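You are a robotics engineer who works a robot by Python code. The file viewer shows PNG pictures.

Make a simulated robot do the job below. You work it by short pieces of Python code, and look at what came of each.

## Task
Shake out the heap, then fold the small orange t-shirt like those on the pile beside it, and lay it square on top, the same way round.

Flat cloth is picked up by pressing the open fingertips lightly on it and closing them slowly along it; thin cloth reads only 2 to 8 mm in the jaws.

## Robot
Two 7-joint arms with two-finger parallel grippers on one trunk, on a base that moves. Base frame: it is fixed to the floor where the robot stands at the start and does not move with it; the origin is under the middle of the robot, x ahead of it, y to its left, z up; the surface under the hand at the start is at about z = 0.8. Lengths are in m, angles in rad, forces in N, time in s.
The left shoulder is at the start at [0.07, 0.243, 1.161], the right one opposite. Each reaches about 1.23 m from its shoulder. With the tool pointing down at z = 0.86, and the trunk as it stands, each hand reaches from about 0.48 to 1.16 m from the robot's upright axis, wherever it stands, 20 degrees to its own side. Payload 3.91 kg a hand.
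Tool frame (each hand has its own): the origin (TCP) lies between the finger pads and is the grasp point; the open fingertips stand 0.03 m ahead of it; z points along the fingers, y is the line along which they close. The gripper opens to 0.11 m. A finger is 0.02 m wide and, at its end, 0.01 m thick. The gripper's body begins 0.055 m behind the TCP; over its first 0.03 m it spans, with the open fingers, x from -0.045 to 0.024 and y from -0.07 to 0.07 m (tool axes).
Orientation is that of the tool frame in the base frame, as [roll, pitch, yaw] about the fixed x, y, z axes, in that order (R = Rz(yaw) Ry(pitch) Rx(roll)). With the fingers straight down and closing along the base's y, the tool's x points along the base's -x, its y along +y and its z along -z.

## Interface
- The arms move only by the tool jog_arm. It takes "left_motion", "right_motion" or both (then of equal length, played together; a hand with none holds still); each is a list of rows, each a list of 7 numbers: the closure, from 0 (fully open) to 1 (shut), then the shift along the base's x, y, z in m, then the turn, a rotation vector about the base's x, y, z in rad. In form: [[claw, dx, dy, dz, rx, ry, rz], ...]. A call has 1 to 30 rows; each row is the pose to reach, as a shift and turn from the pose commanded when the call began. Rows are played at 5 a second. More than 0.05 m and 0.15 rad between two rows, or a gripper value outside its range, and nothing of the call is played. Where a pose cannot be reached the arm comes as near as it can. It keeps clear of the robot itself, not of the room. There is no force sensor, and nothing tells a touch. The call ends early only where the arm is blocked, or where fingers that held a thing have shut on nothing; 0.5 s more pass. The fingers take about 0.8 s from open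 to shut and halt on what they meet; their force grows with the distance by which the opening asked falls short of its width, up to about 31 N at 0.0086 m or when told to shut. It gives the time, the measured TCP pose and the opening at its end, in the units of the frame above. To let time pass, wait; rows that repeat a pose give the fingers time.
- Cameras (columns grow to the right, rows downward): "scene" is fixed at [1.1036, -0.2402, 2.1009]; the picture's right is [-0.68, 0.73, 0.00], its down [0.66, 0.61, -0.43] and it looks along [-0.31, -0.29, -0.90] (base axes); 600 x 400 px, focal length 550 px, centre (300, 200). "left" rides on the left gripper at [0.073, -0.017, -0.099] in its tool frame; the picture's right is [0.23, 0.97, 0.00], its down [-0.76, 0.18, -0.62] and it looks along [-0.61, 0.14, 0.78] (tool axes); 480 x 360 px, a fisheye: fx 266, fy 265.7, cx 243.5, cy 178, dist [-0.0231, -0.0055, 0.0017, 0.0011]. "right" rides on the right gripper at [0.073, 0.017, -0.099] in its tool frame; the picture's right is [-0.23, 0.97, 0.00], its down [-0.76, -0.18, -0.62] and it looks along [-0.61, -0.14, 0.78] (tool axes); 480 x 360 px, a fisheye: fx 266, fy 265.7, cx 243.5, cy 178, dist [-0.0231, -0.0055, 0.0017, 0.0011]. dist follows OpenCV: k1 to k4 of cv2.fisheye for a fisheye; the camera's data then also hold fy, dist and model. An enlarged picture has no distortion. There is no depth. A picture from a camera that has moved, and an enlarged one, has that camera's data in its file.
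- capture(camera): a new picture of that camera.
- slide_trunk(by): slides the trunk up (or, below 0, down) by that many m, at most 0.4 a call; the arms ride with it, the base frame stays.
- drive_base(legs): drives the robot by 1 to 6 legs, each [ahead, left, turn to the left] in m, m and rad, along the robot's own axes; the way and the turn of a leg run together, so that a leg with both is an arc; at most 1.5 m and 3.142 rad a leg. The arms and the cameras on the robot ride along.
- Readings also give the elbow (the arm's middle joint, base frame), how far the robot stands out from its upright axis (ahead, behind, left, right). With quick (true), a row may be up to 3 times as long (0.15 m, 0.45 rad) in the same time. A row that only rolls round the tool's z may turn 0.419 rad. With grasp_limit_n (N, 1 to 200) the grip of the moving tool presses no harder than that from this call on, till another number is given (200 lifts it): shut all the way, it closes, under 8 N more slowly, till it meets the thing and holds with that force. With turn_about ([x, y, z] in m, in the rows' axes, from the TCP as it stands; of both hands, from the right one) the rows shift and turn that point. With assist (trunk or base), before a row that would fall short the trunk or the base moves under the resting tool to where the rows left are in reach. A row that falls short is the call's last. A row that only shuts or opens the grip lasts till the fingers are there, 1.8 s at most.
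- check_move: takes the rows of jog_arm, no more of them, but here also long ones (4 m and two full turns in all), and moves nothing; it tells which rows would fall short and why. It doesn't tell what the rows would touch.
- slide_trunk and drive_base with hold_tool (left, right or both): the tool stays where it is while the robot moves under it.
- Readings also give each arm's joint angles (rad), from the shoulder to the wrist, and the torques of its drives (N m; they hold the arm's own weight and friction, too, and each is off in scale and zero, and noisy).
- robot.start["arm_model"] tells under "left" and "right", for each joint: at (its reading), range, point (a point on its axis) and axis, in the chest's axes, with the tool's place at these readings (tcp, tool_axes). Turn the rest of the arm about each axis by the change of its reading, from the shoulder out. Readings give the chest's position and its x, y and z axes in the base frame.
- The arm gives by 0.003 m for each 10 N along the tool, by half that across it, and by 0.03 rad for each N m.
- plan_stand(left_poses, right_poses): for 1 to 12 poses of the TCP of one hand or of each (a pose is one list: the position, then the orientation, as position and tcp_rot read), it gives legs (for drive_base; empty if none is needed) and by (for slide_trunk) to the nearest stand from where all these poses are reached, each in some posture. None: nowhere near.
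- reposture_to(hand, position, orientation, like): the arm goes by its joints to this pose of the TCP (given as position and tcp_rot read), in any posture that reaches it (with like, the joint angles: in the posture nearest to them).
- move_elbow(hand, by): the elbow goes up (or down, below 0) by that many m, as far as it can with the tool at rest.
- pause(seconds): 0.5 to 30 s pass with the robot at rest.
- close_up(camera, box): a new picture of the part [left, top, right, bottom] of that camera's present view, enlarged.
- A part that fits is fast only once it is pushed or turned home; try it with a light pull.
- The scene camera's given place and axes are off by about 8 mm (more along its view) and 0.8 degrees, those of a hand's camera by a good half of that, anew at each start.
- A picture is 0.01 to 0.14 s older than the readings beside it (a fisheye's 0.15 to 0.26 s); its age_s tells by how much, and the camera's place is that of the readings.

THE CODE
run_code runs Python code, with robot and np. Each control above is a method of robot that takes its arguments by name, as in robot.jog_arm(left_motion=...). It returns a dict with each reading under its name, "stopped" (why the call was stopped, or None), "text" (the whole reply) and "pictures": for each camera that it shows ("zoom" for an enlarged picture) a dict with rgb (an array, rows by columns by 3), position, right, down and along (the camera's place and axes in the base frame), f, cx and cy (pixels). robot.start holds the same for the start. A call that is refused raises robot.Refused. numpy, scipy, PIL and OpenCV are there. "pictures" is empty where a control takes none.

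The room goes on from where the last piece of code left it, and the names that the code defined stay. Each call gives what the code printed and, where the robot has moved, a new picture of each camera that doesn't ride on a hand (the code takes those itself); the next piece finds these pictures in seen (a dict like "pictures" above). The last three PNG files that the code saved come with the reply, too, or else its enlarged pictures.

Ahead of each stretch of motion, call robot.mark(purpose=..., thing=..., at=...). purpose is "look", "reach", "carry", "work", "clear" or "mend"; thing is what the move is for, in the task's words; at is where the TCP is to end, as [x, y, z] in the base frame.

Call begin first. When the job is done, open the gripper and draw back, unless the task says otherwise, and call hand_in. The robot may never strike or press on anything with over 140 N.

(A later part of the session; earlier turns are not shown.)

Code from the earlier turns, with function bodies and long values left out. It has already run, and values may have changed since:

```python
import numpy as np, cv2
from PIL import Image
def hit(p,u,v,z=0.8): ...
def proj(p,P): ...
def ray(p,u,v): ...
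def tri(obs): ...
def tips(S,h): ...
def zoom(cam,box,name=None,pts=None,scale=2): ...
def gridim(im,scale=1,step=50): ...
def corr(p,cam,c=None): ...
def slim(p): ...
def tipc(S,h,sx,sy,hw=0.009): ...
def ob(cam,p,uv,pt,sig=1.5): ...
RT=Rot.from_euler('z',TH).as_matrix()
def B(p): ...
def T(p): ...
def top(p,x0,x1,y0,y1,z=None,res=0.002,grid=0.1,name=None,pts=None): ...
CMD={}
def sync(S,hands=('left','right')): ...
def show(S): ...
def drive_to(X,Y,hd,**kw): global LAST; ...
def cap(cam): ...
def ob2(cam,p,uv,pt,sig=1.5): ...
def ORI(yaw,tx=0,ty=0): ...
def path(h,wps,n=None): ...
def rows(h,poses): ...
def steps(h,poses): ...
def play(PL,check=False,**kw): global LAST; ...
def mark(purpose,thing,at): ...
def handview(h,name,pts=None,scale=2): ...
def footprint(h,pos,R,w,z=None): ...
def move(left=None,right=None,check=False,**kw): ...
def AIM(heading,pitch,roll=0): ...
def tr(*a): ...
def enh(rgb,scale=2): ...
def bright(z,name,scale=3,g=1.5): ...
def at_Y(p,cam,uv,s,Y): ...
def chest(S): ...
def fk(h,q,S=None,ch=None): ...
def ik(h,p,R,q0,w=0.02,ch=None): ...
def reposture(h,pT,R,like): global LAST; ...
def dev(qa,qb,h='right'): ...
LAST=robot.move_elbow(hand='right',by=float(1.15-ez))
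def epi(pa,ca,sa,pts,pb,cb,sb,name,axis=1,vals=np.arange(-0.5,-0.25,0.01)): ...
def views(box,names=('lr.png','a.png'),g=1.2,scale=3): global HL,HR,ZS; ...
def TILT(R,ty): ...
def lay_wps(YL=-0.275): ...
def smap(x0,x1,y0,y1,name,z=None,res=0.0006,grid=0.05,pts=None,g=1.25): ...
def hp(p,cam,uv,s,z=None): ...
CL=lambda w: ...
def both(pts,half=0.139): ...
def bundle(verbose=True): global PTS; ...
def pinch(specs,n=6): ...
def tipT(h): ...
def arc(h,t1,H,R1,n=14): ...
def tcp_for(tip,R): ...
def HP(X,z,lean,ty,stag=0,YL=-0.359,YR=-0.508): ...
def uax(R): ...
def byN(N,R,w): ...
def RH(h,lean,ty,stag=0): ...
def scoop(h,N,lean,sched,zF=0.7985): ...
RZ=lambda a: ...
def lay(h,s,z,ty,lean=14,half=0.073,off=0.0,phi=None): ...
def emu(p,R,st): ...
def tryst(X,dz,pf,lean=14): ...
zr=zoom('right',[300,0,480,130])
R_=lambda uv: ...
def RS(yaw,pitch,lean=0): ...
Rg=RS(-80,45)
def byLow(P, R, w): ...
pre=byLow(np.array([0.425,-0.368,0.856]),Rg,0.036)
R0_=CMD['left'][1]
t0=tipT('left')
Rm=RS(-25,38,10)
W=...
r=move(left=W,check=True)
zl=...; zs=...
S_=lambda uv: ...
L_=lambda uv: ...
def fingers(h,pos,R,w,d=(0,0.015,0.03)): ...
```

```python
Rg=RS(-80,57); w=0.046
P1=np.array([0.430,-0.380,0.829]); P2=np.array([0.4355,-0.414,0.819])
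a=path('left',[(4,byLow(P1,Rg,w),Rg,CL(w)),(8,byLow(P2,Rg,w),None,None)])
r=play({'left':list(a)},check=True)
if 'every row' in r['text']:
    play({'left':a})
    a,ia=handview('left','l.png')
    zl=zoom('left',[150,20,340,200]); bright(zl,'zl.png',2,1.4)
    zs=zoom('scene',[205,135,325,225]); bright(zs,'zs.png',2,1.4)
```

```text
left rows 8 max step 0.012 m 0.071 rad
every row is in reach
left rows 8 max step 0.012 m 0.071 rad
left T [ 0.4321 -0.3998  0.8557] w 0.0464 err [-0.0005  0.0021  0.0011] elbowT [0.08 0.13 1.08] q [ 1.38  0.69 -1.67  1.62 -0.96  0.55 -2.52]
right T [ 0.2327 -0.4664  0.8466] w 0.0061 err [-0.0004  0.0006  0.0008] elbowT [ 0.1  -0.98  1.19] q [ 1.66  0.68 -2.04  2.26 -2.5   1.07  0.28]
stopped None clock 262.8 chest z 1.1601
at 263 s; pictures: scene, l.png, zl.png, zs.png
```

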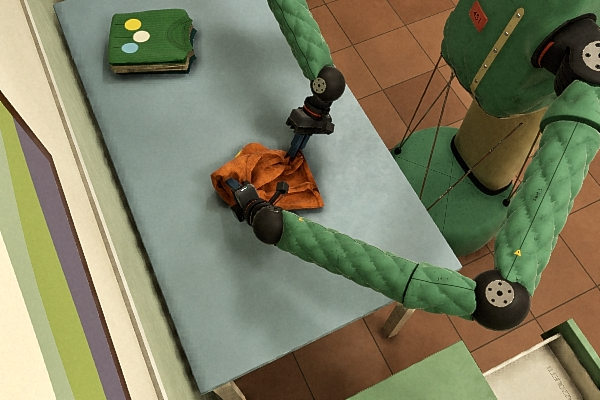

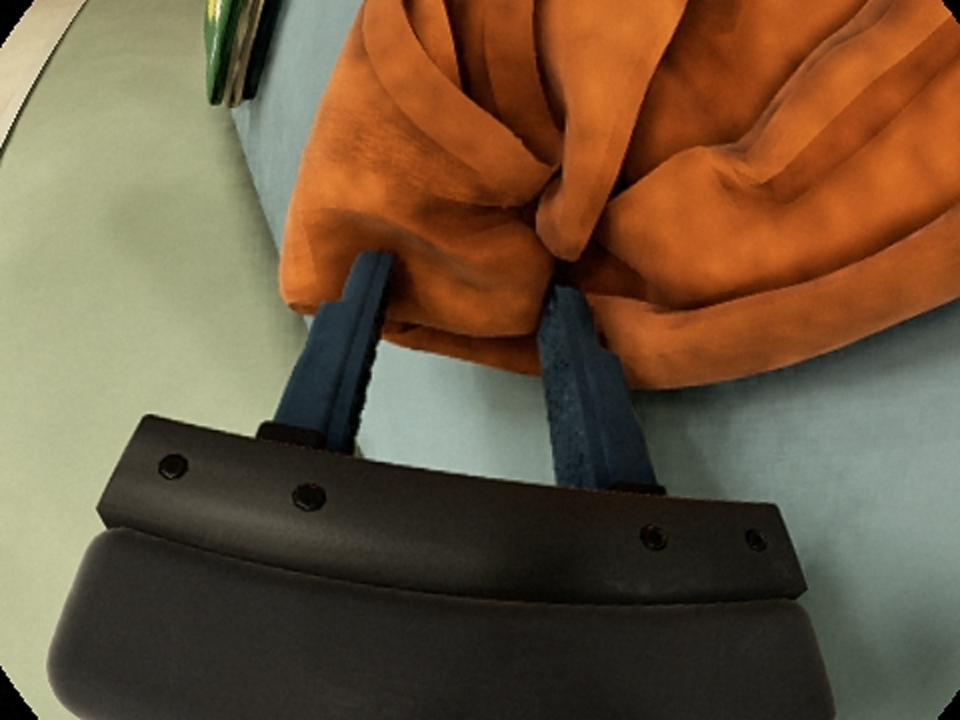

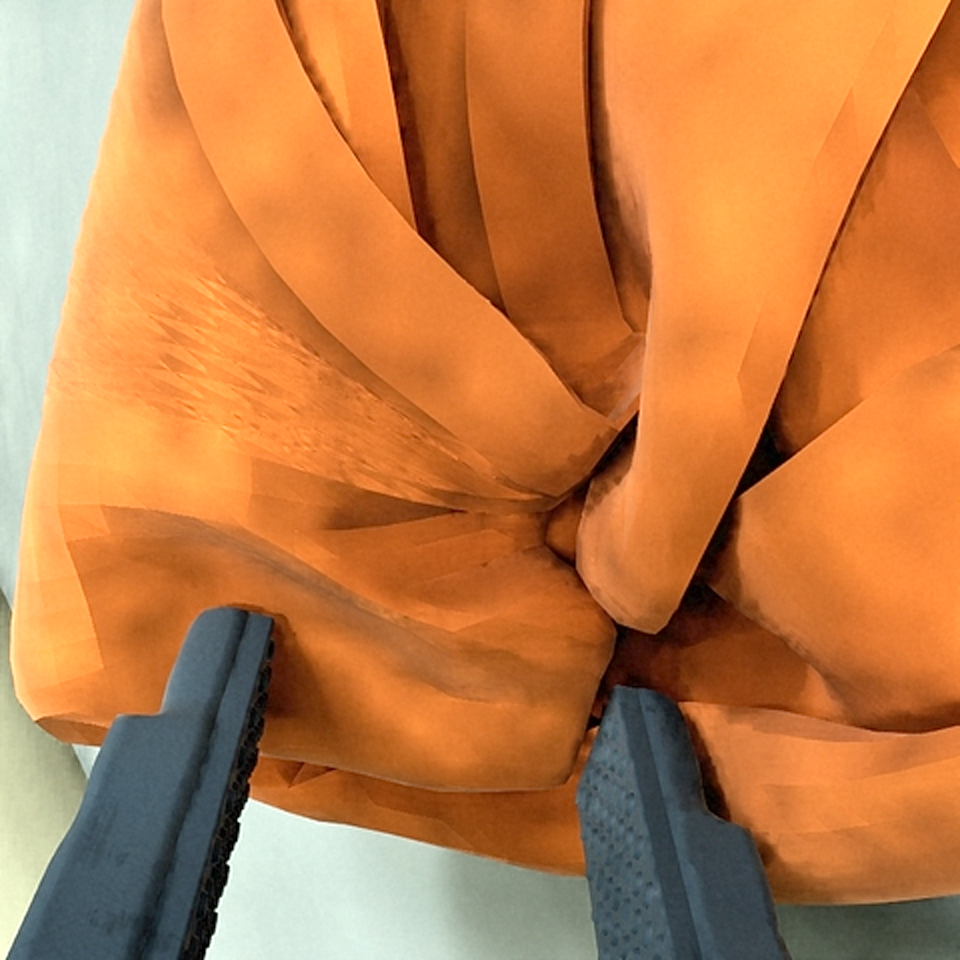

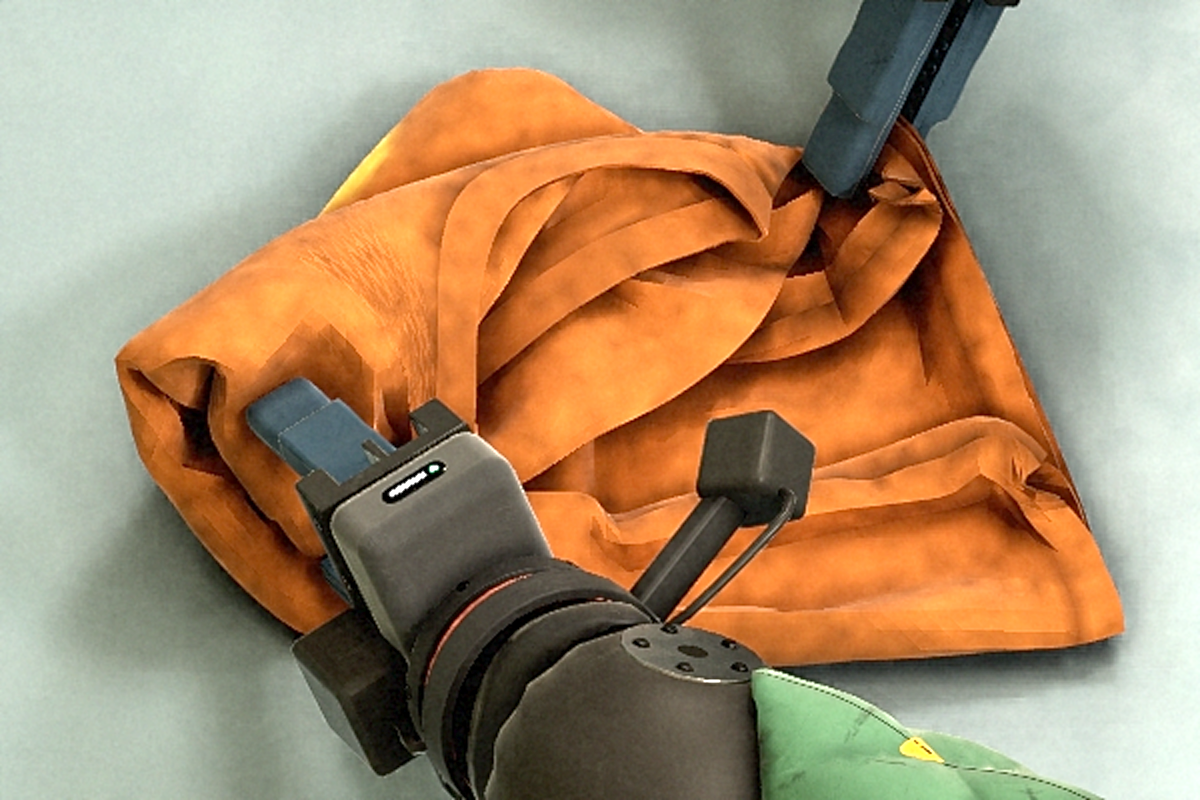

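```python
a=[]
for k,(w,pt,dz,dy) in enumerate([(0.046,54,-0.002,0.001),(0.042,50,-0.0035,0.001),(0.037,46,-0.004,0.0),(0.031,43,-0.004,-0.001),(0.025,41,-0.004,-0.002),(0.025,41,-0.004,-0.002)]):
    R=RS(-80,pt); a.append((B(byLow(P2+[0,dy,dz],R,w)),R,CL(w)))
play({'left':a})
zl=zoom('left',[170,60,320,200]); bright(zl,'zl.png',2,1.5)
zs=zoom('scene',[205,135,325,225]); bright(zs,'zs.png',2,1.4)
```

```text
left rows 6 max step 0.003 m 0.070 rad
left T [ 0.433  -0.4043  0.8475] w 0.024 err [-0.      0.0018  0.0017] elbowT [0.11 0.1  1.16] q [ 1.6   0.61 -1.9   1.62 -1.13  0.62 -2.25]
right T [ 0.2328 -0.4667  0.8466] w 0.0061 err [-0.0004  0.0003  0.0008] elbowT [ 0.1  -0.98  1.18] q [ 1.67  0.68 -2.03  2.26 -2.49  1.07  0.28]
stopped None clock 264.6 chest z 1.1566
at 265 s; pictures: scene, zl.png, zs.png
```

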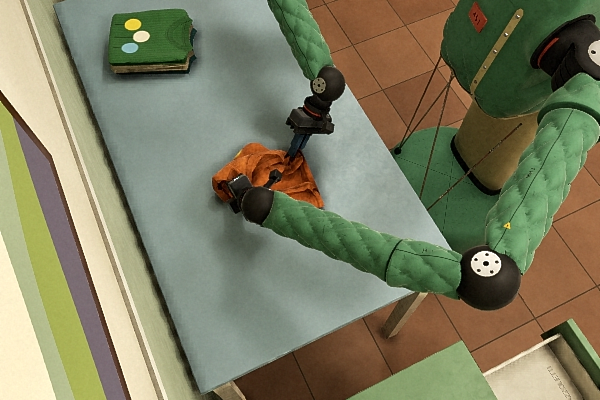

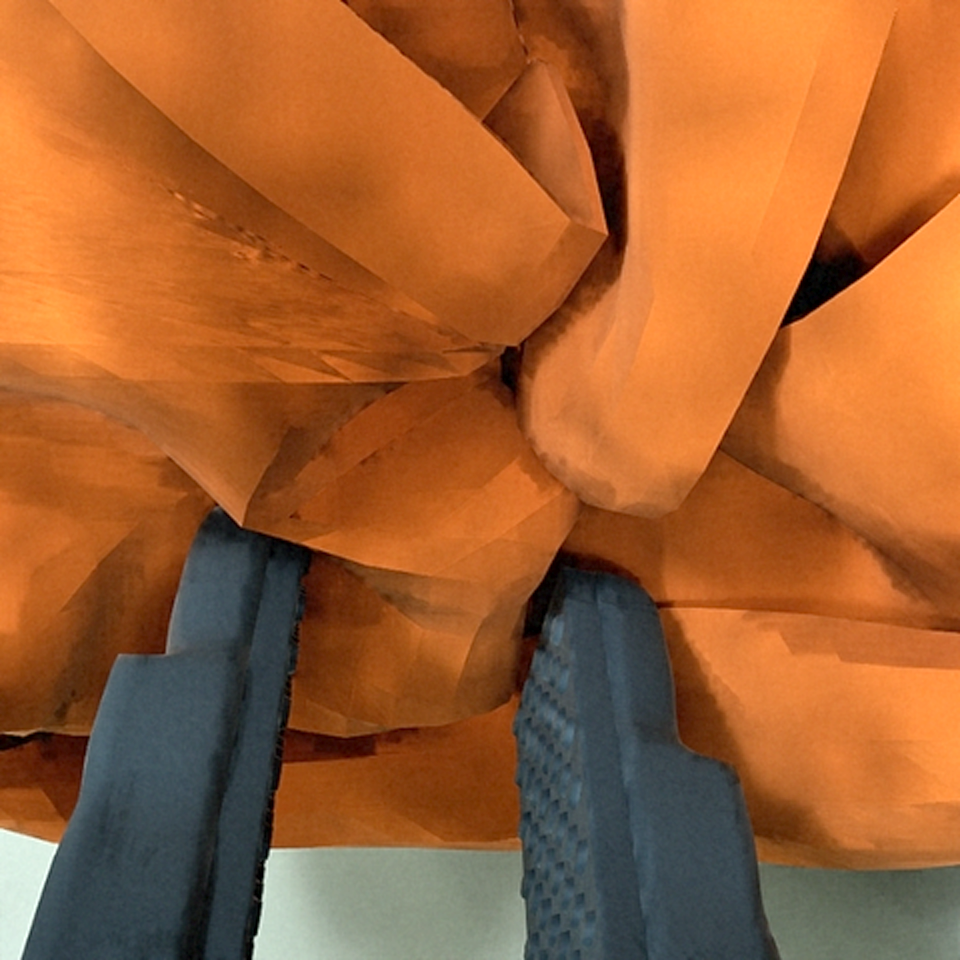

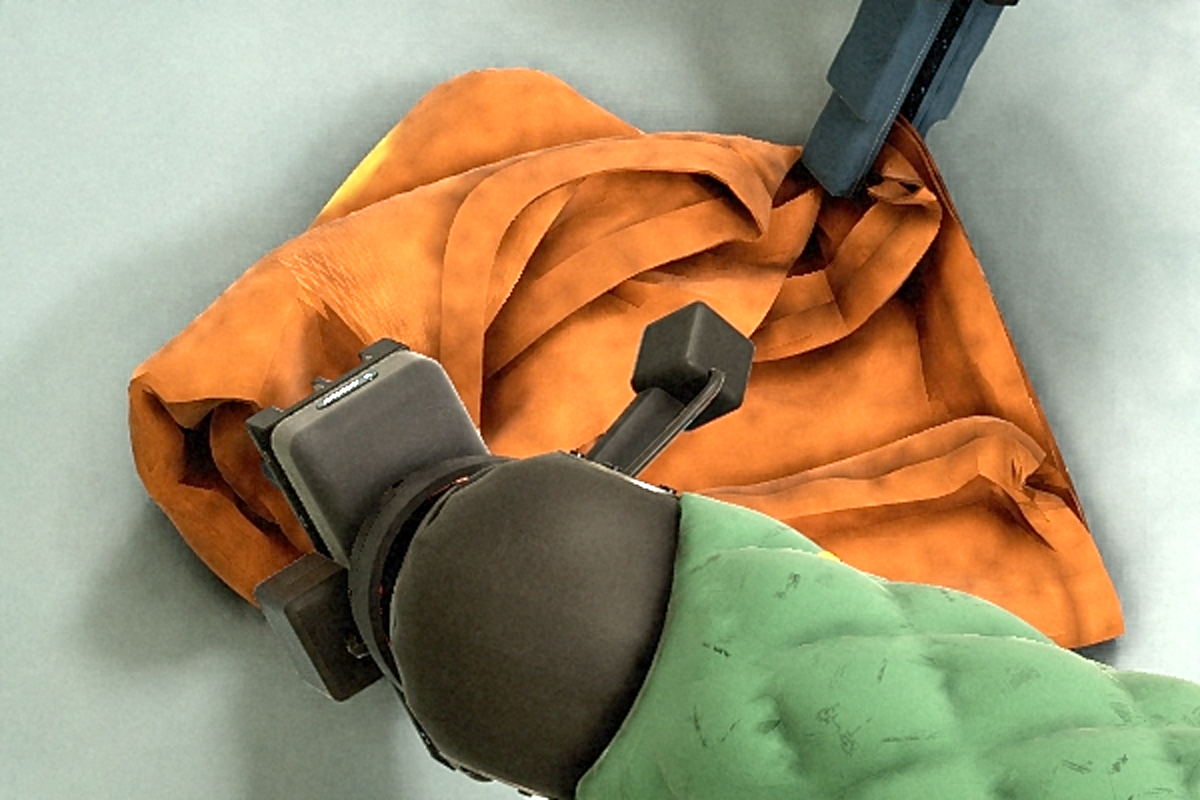

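```python
a=[]; P3=P2+[0,-0.002,-0.004]
for w,pt in [(0.025,34),(0.024,27),(0.021,20),(0.016,15),(0.011,12),(0.005,12),(0,12),(0,12),(0,12)]:
    R=RS(-80,pt); a.append((B(byLow(P3,R,max(w,0.008))),R,CL(w)))
play({'left':a})
zl=zoom('left',[170,60,320,200]); bright(zl,'z0.png',2,1.5)
if LAST['left_width']>0.002:
    t0=tipT('left'); R=RS(-72,15)
    move(left=[(4,tcp_for(t0+[-0.01,0.012,0.04],R),R,None)])
    zl=zoom('left',[130,20,360,220]); bright(zl,'zl.png',2,1.5)
    zs=zoom('scene',[205,135,325,225]); bright(zs,'zs.png',2,1.4)
```

```text
left rows 9 max step 0.004 m 0.122 rad
left T [ 0.4333 -0.4123  0.8465] w 0.0026 err [-0.0011  0.002   0.0013] elbowT [ 0.15 -0.    1.25] q [ 1.78  0.4  -2.11  1.55 -1.27  0.92 -1.97]
right T [ 0.2328 -0.4674  0.8465] w 0.0061 err [-0.0007 -0.0004  0.0007] elbowT [ 0.1  -0.98  1.19] q [ 1.66  0.68 -2.04  2.26 -2.5   1.07  0.28]
stopped None clock 267.4 chest z 1.1596
left rows 4 max step 0.015 m 0.051 rad
left T [ 0.4221 -0.3989  0.886 ] w 0.0026 err [-0.001   0.002   0.0012] elbowT [0.14 0.03 1.28] q [ 1.85  0.45 -2.13  1.63 -1.26  0.88 -1.81]
right T [ 0.233  -0.4673  0.8464] w 0.0061 err [-0.0005 -0.0004  0.0006] elbowT [ 0.1  -0.98  1.19] q [ 1.66  0.68 -2.04  2.26 -2.49  1.07  0.28]
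stopped None clock 268.7 chest z 1.1595
at 269 s; pictures: scene, z0.png, zl.png, zs.png
```

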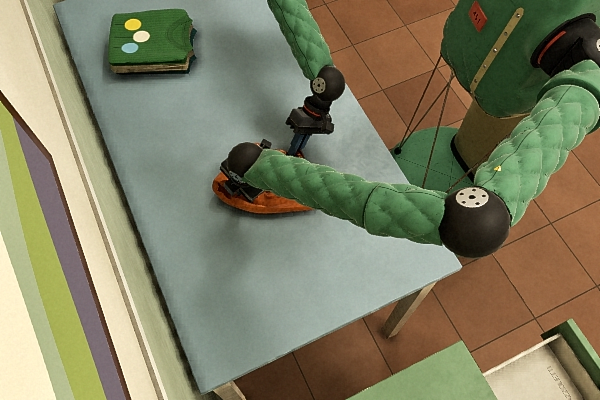

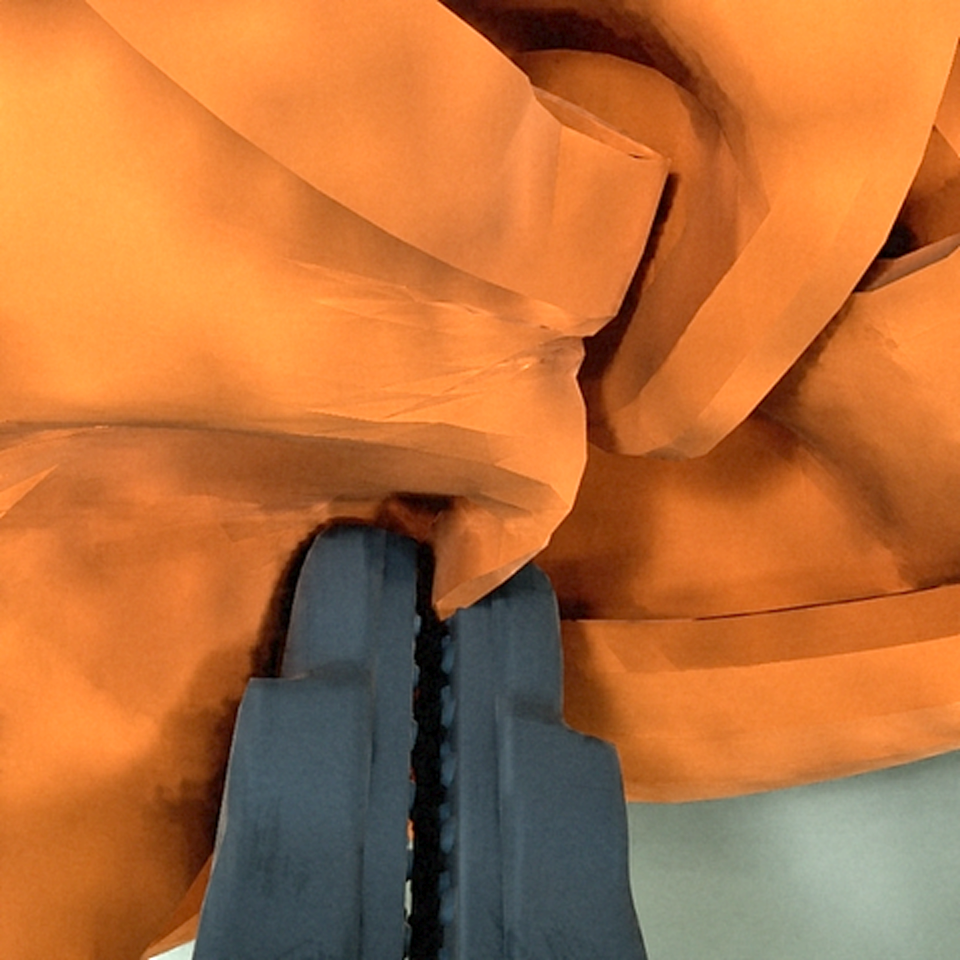

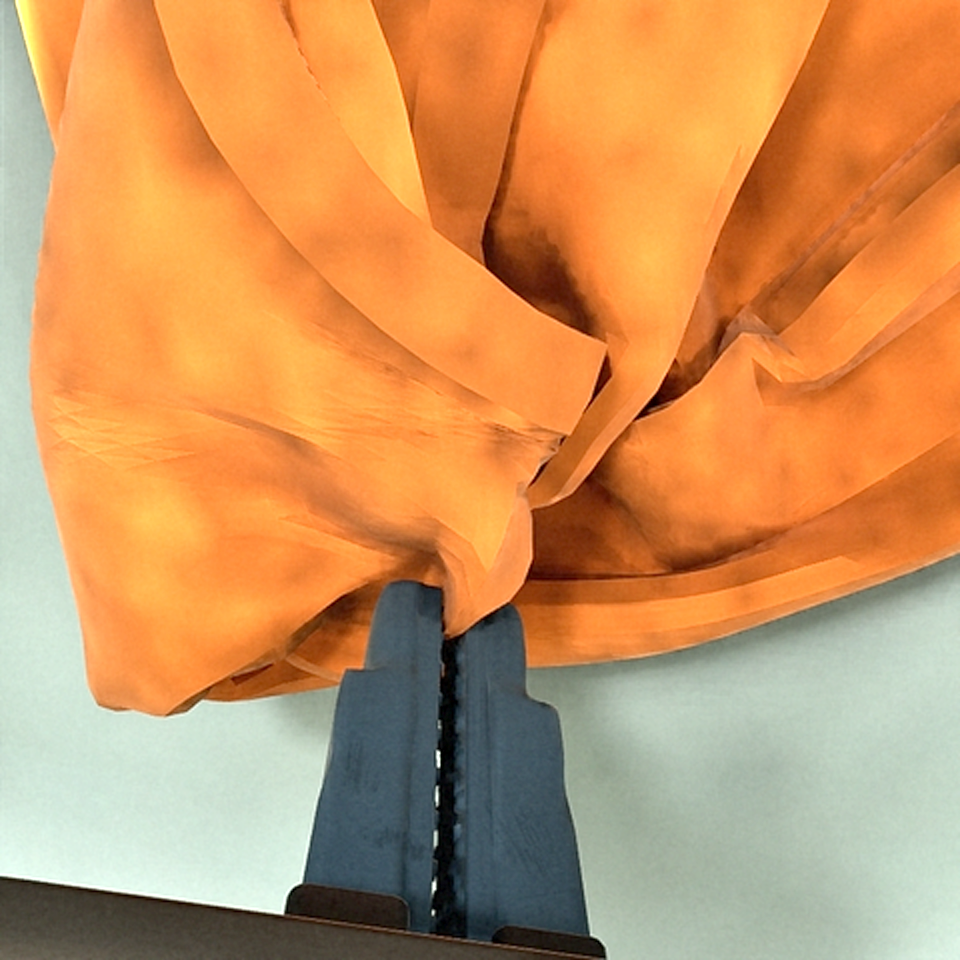

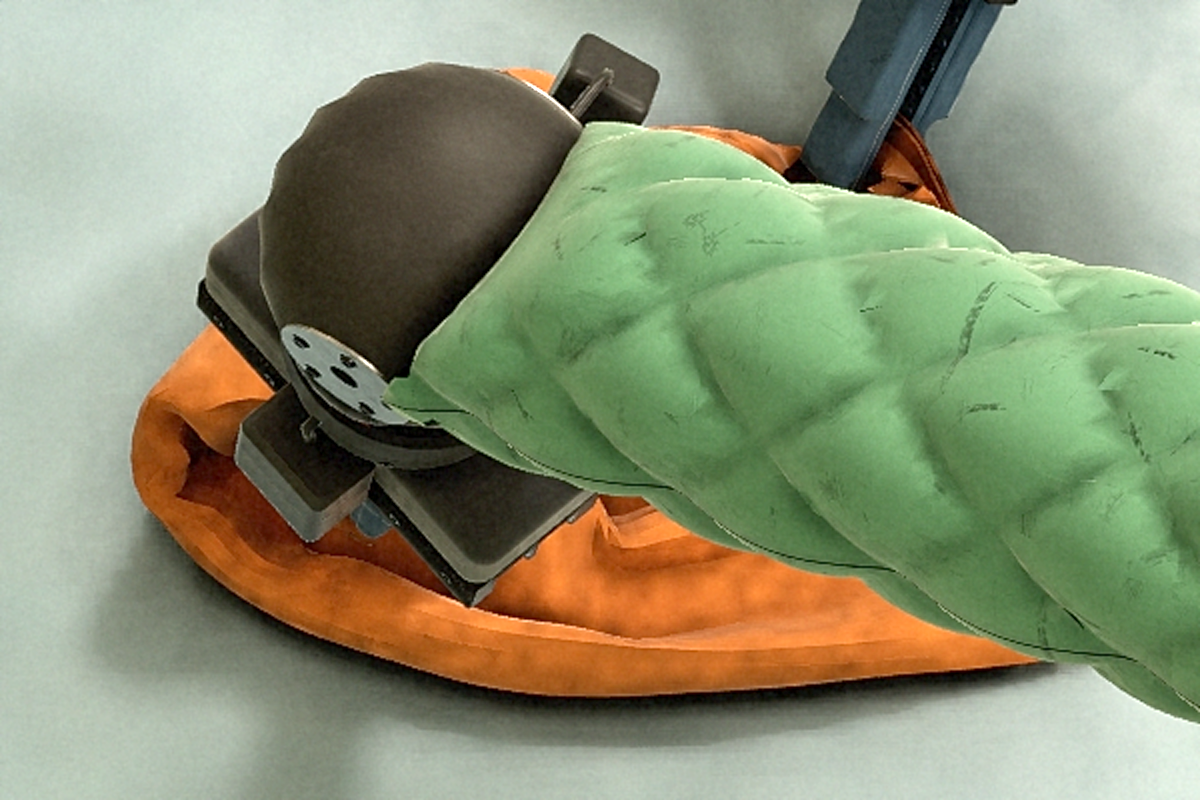

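```python
print('hem corner',hp(zs,'scene',(1122,632),2,0.806))
def camc(h,p,R): return p+R@np.array([0.078,-0.017 if h=='left' else 0.017,-0.105])
def camgap(PL):
    n=max(len(v) for v in PL.values()); g=[]
    for i in range(n):
        c={h:camc(h,*(PL[h][min(i,len(PL[h])-1)][:2] if h in PL else CMD[h])) for h in('left','right')}
        g.append(np.linalg.norm(c['left']-c['right']))
    return np.round(min(g),3)
W=[(n,tcp_for(t,RS(y,p,l)),RS(y,p,l),None) for n,t,y,p,l in[(4,[0.39,-0.362,0.875],-52,16,5),(8,[0.33,-0.322,0.872],-28,18,12),(12,[0.27,-0.306,0.85],-5,20,14),(15,[0.248,-0.305,0.834],0,20,14)]]
PL={'left':path('left',W)}; print(camgap(PL))
r=play({'left':list(PL['left'])},check=True)
if 'every row' in r['text'] and camgap(PL)>0.048:
    mark('mend','orange t-shirt: bring the left shoulder back over the hem',W[-1][1])
    play(PL)
    a,ia=handview('left',None); b,ib=handview('right',None)
    im=np.hstack([ia,ib]); Image.fromarray((255*np.clip(im/255*1.3,0,1)**0.8).astype(np.uint8)).save('lr.png')
    smap(0.15,0.6,-0.62,-0.2,'s.png',z=0.815,res=0.0004)
```

```text
hem corner [ 0.2407 -0.2935  0.806 ]
0.081
left rows 15 max step 0.020 m 0.115 rad
every row is in reach
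left rows 15 max step 0.020 m 0.115 rad
left T [ 0.237  -0.2963  0.8626] w 0.0026 err [-0.0004  0.0017  0.0012] elbowT [0.03 0.19 1.25] q [ 1.85  0.81 -2.16  2.22 -2.03  0.86 -0.04]
right T [ 0.2328 -0.4662  0.8465] w 0.0061 err [-0.0003  0.0007  0.0007] elbowT [ 0.1  -0.98  1.18] q [ 1.67  0.68 -2.04  2.26 -2.49  1.07  0.28]
stopped None clock 273.1 chest z 1.1589
at 273 s; pictures: scene, lr.png, s.png
```

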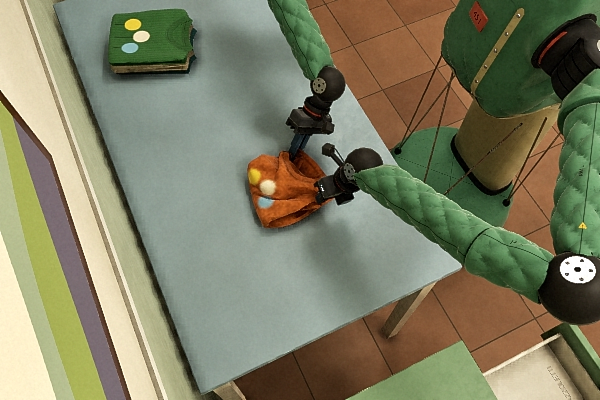

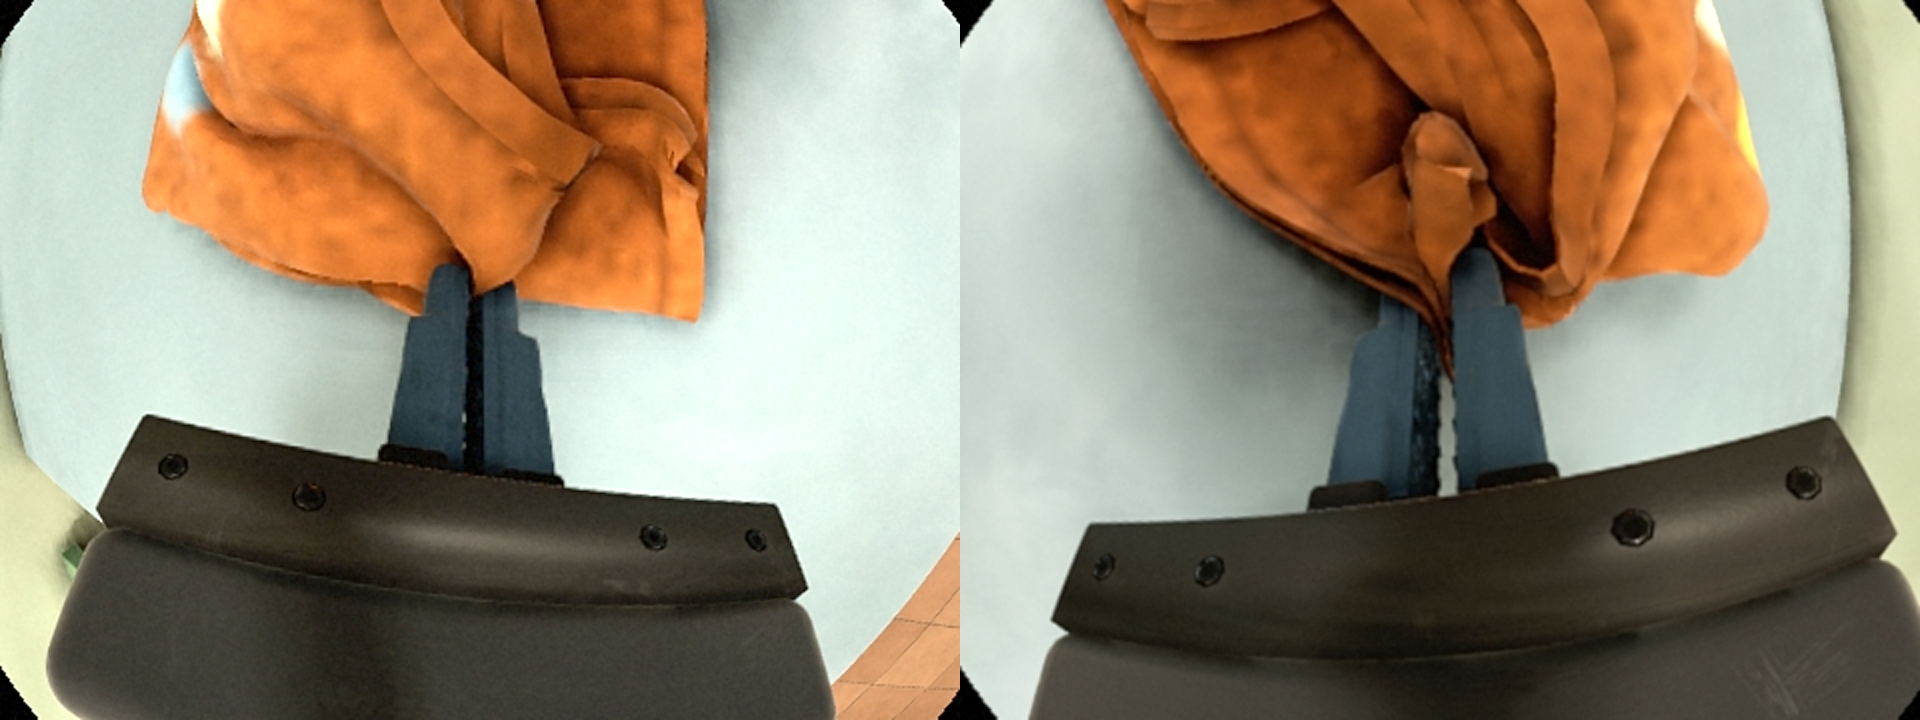

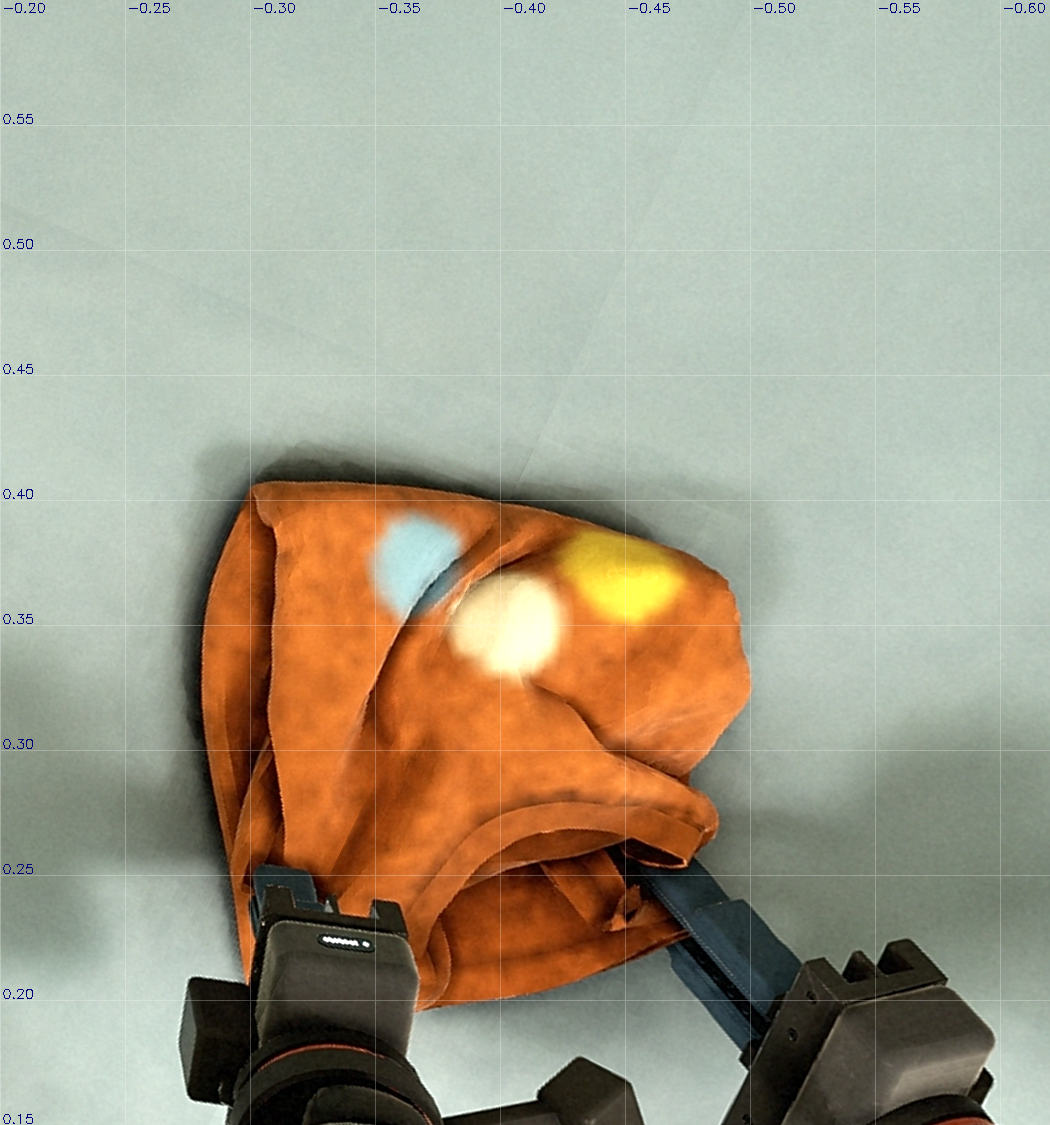

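```python
zs=zoom('scene',[240,140,340,235]); bright(zs,'zs.png',2.5,1.4)
zl=zoom('left',[60,0,240,180]); bright(zl,'zl.png',2,1.4)
zr=zoom('right',[230,0,420,190]); bright(zr,'zr.png',2,1.4)
```

```text
at 273 s; pictures: zs.png, zl.png, zr.png
```

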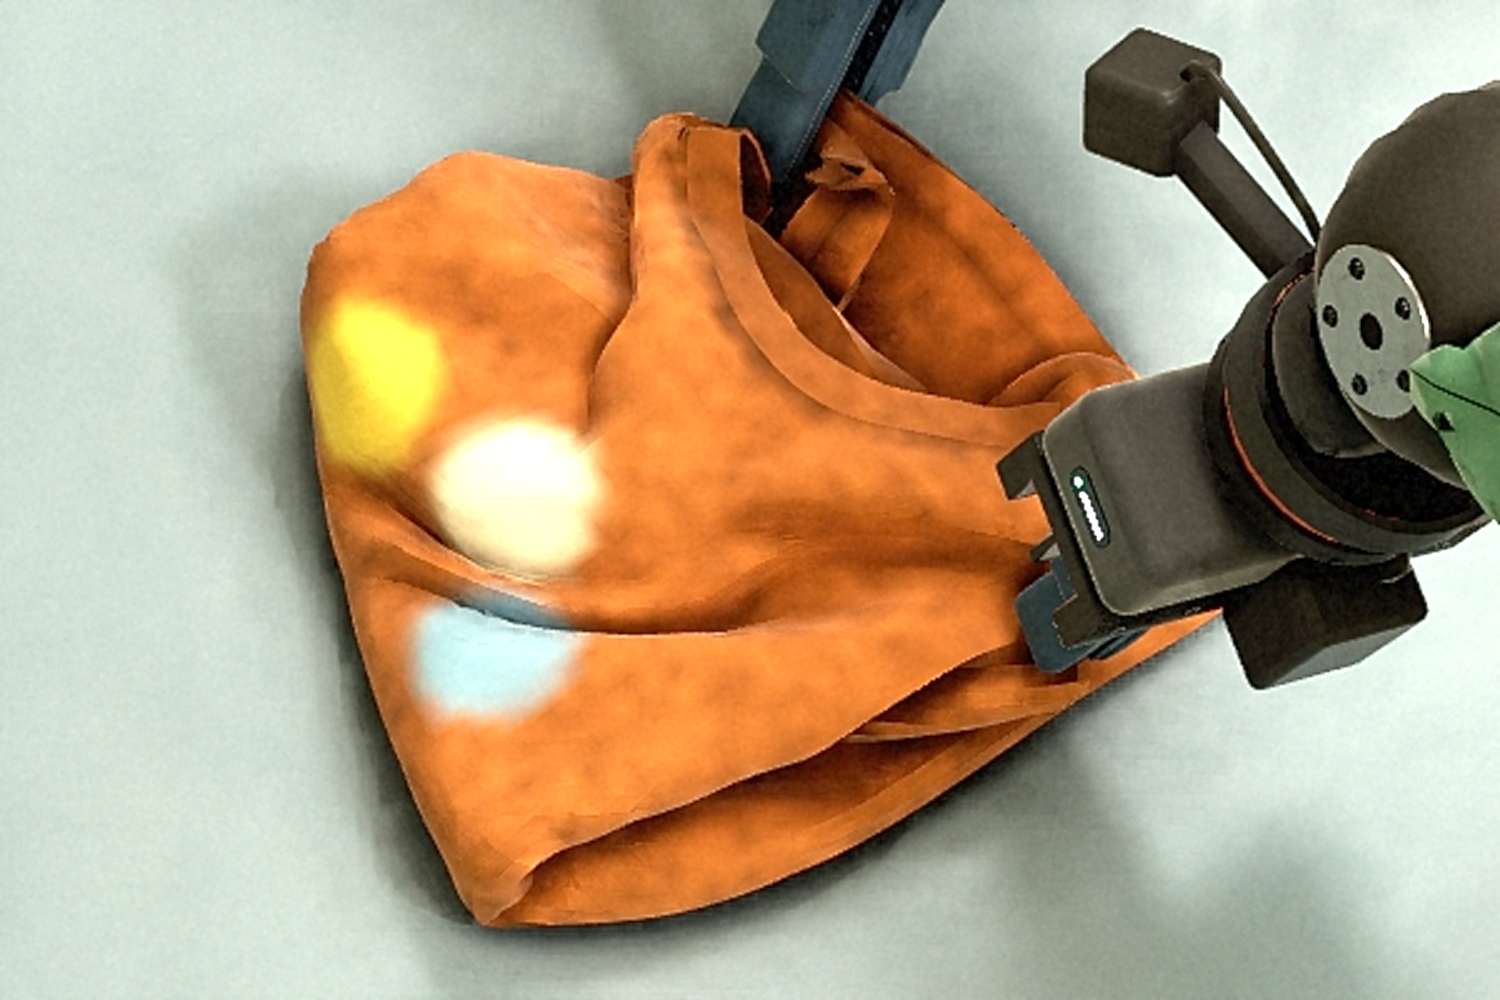

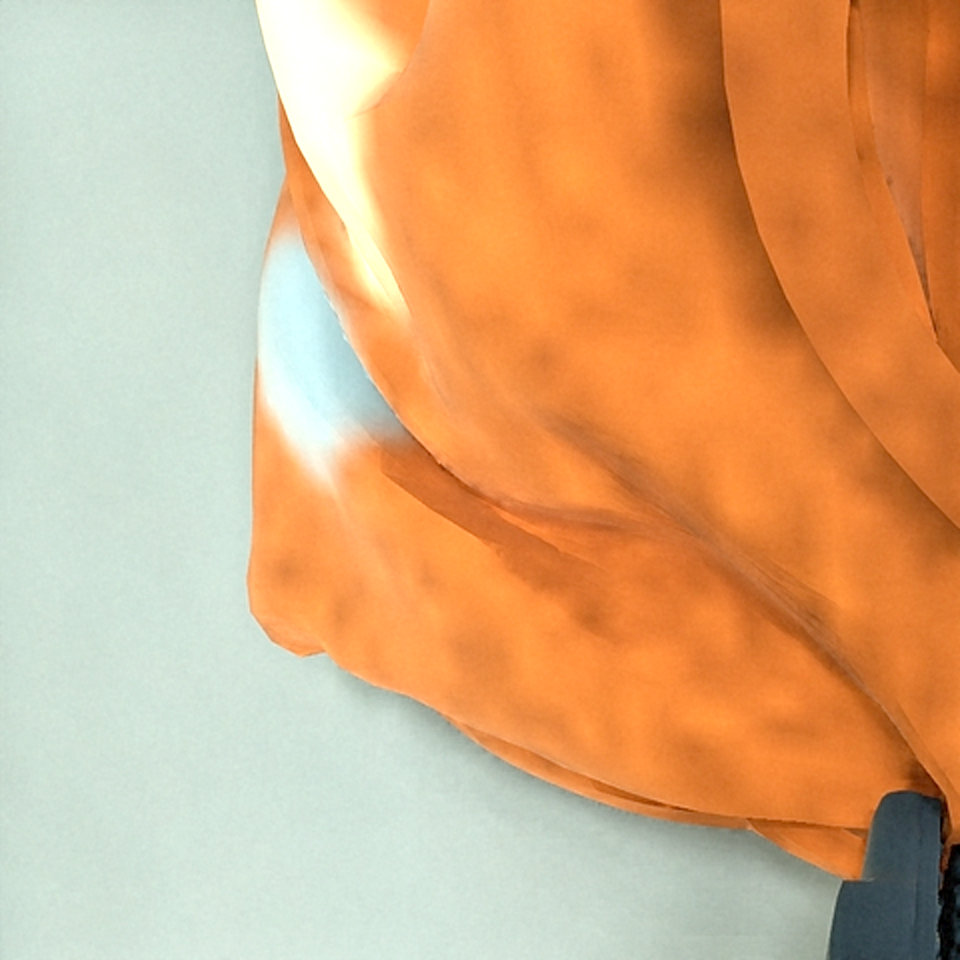

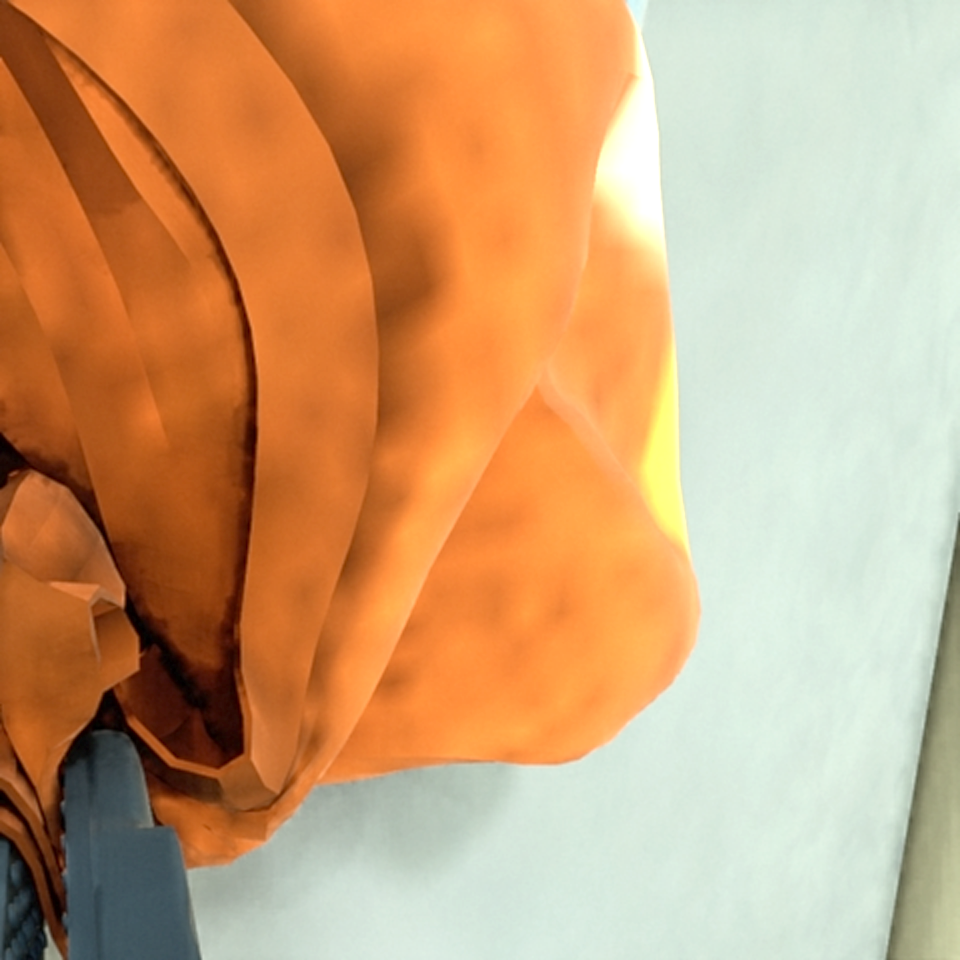

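```python
a,ia=handview('left',None)
for nm,uv in [('hem corner',(697,321)),('hem2',(703,240)),('hem3',(706,150)),('left edge',(530,302))]: print(nm,hp(a,'left',uv,2,0.806))
for nm,uv in [('collar tip',(600,147)),('collar base',(560,190)),('seam',(543,240)),('seam2',(515,280))]: print(nm,[hp(a,'left',uv,2,z).round(3).tolist() for z in (0.825,0.835,0.845)])
zl=zoom('left',[190,40,370,190]); bright(zl,'zl.png',2,1.4)
z2=zoom('right',[180,70,330,200]); bright(z2,'z2.png',2,1.6)
```

```text
hem corner [ 0.1758 -0.3094  0.806 ]
hem2 [ 0.1826 -0.336   0.806 ]
hem3 [ 0.1897 -0.3646  0.806 ]
left edge [ 0.2324 -0.2978  0.806 ]
collar tip [[0.222, -0.355, 0.825], [0.221, -0.354, 0.835], [0.22, -0.354, 0.845]]
collar base [[0.23, -0.339, 0.825], [0.228, -0.34, 0.835], [0.227, -0.341, 0.845]]
seam [[0.231, -0.323, 0.825], [0.23, -0.325, 0.835], [0.228, -0.327, 0.845]]
seam2 [[0.236, -0.309, 0.825], [0.234, -0.312, 0.835], [0.233, -0.314, 0.845]]
at 273 s; pictures: zl.png, z2.png
```

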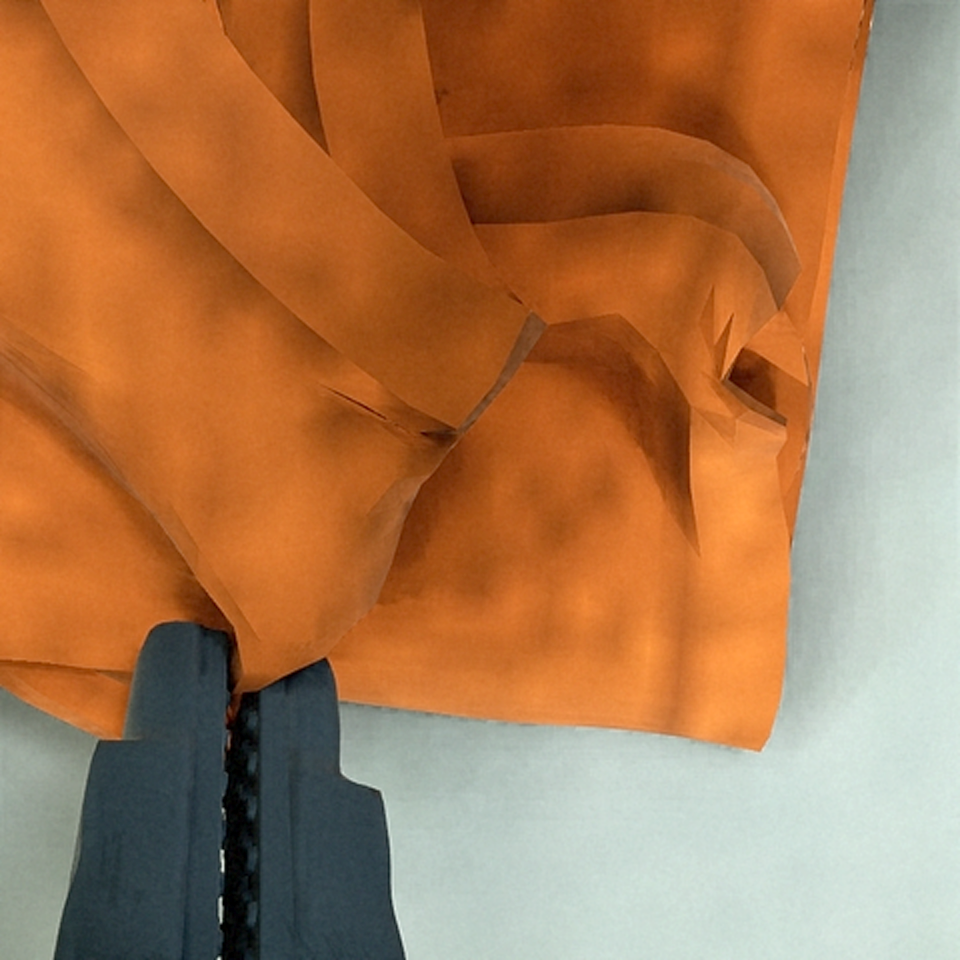

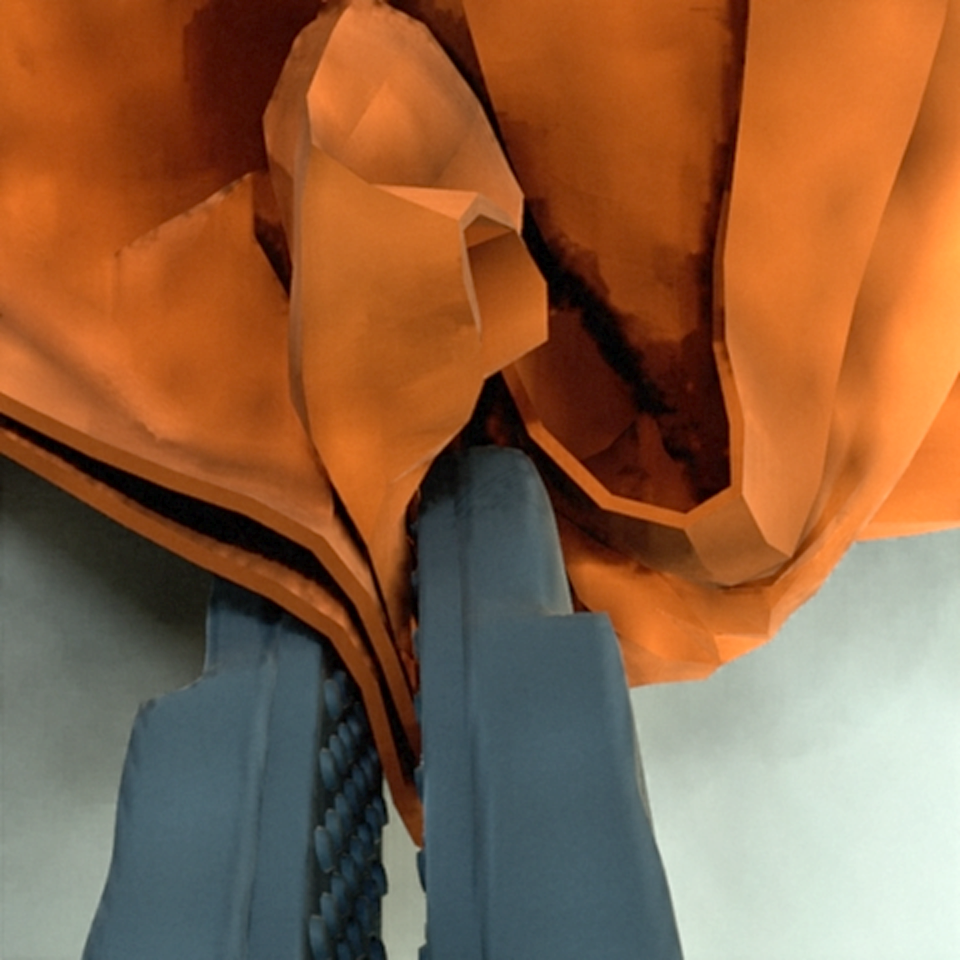

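```python
W=[(n,tcp_for(t,RS(y,p,l)),RS(y,p,l),None) for n,t,y,p,l in[(4,[0.255,-0.312,0.885],0,20,16),(9,[0.205,-0.318,0.885],0,20,16)]]
PL={'left':path('left',W)}; print(camgap(PL))
r=play({'left':list(PL['left'])},check=True)
if 'every row' in r['text'] and camgap(PL)>0.048:
    play(PL)
    a,ia=handview('left',None); b,ib=handview('right',None)
    im=np.hstack([ia,ib]); Image.fromarray((255*np.clip(im/255*1.3,0,1)**0.8).astype(np.uint8)).save('lr.png')
    zs=zoom('scene',[240,140,340,235]); bright(zs,'zs.png',2,1.4)
```

```text
0.086
left rows 9 max step 0.017 m 0.012 rad
every row is in reach
left rows 9 max step 0.017 m 0.012 rad
left T [ 0.194  -0.3079  0.9138] w 0.0026 err [-0.0004  0.0021  0.0017] elbowT [0.02 0.2  1.27] q [ 1.92  0.84 -2.13  2.33 -1.99  0.9   0.  ]
right T [ 0.2328 -0.4662  0.8465] w 0.0061 err [-0.0003  0.0007  0.0007] elbowT [ 0.1  -0.98  1.18] q [ 1.66  0.68 -2.04  2.26 -2.49  1.07  0.28]
stopped None clock 275.4 chest z 1.1597
at 275 s; pictures: scene, lr.png, zs.png
```

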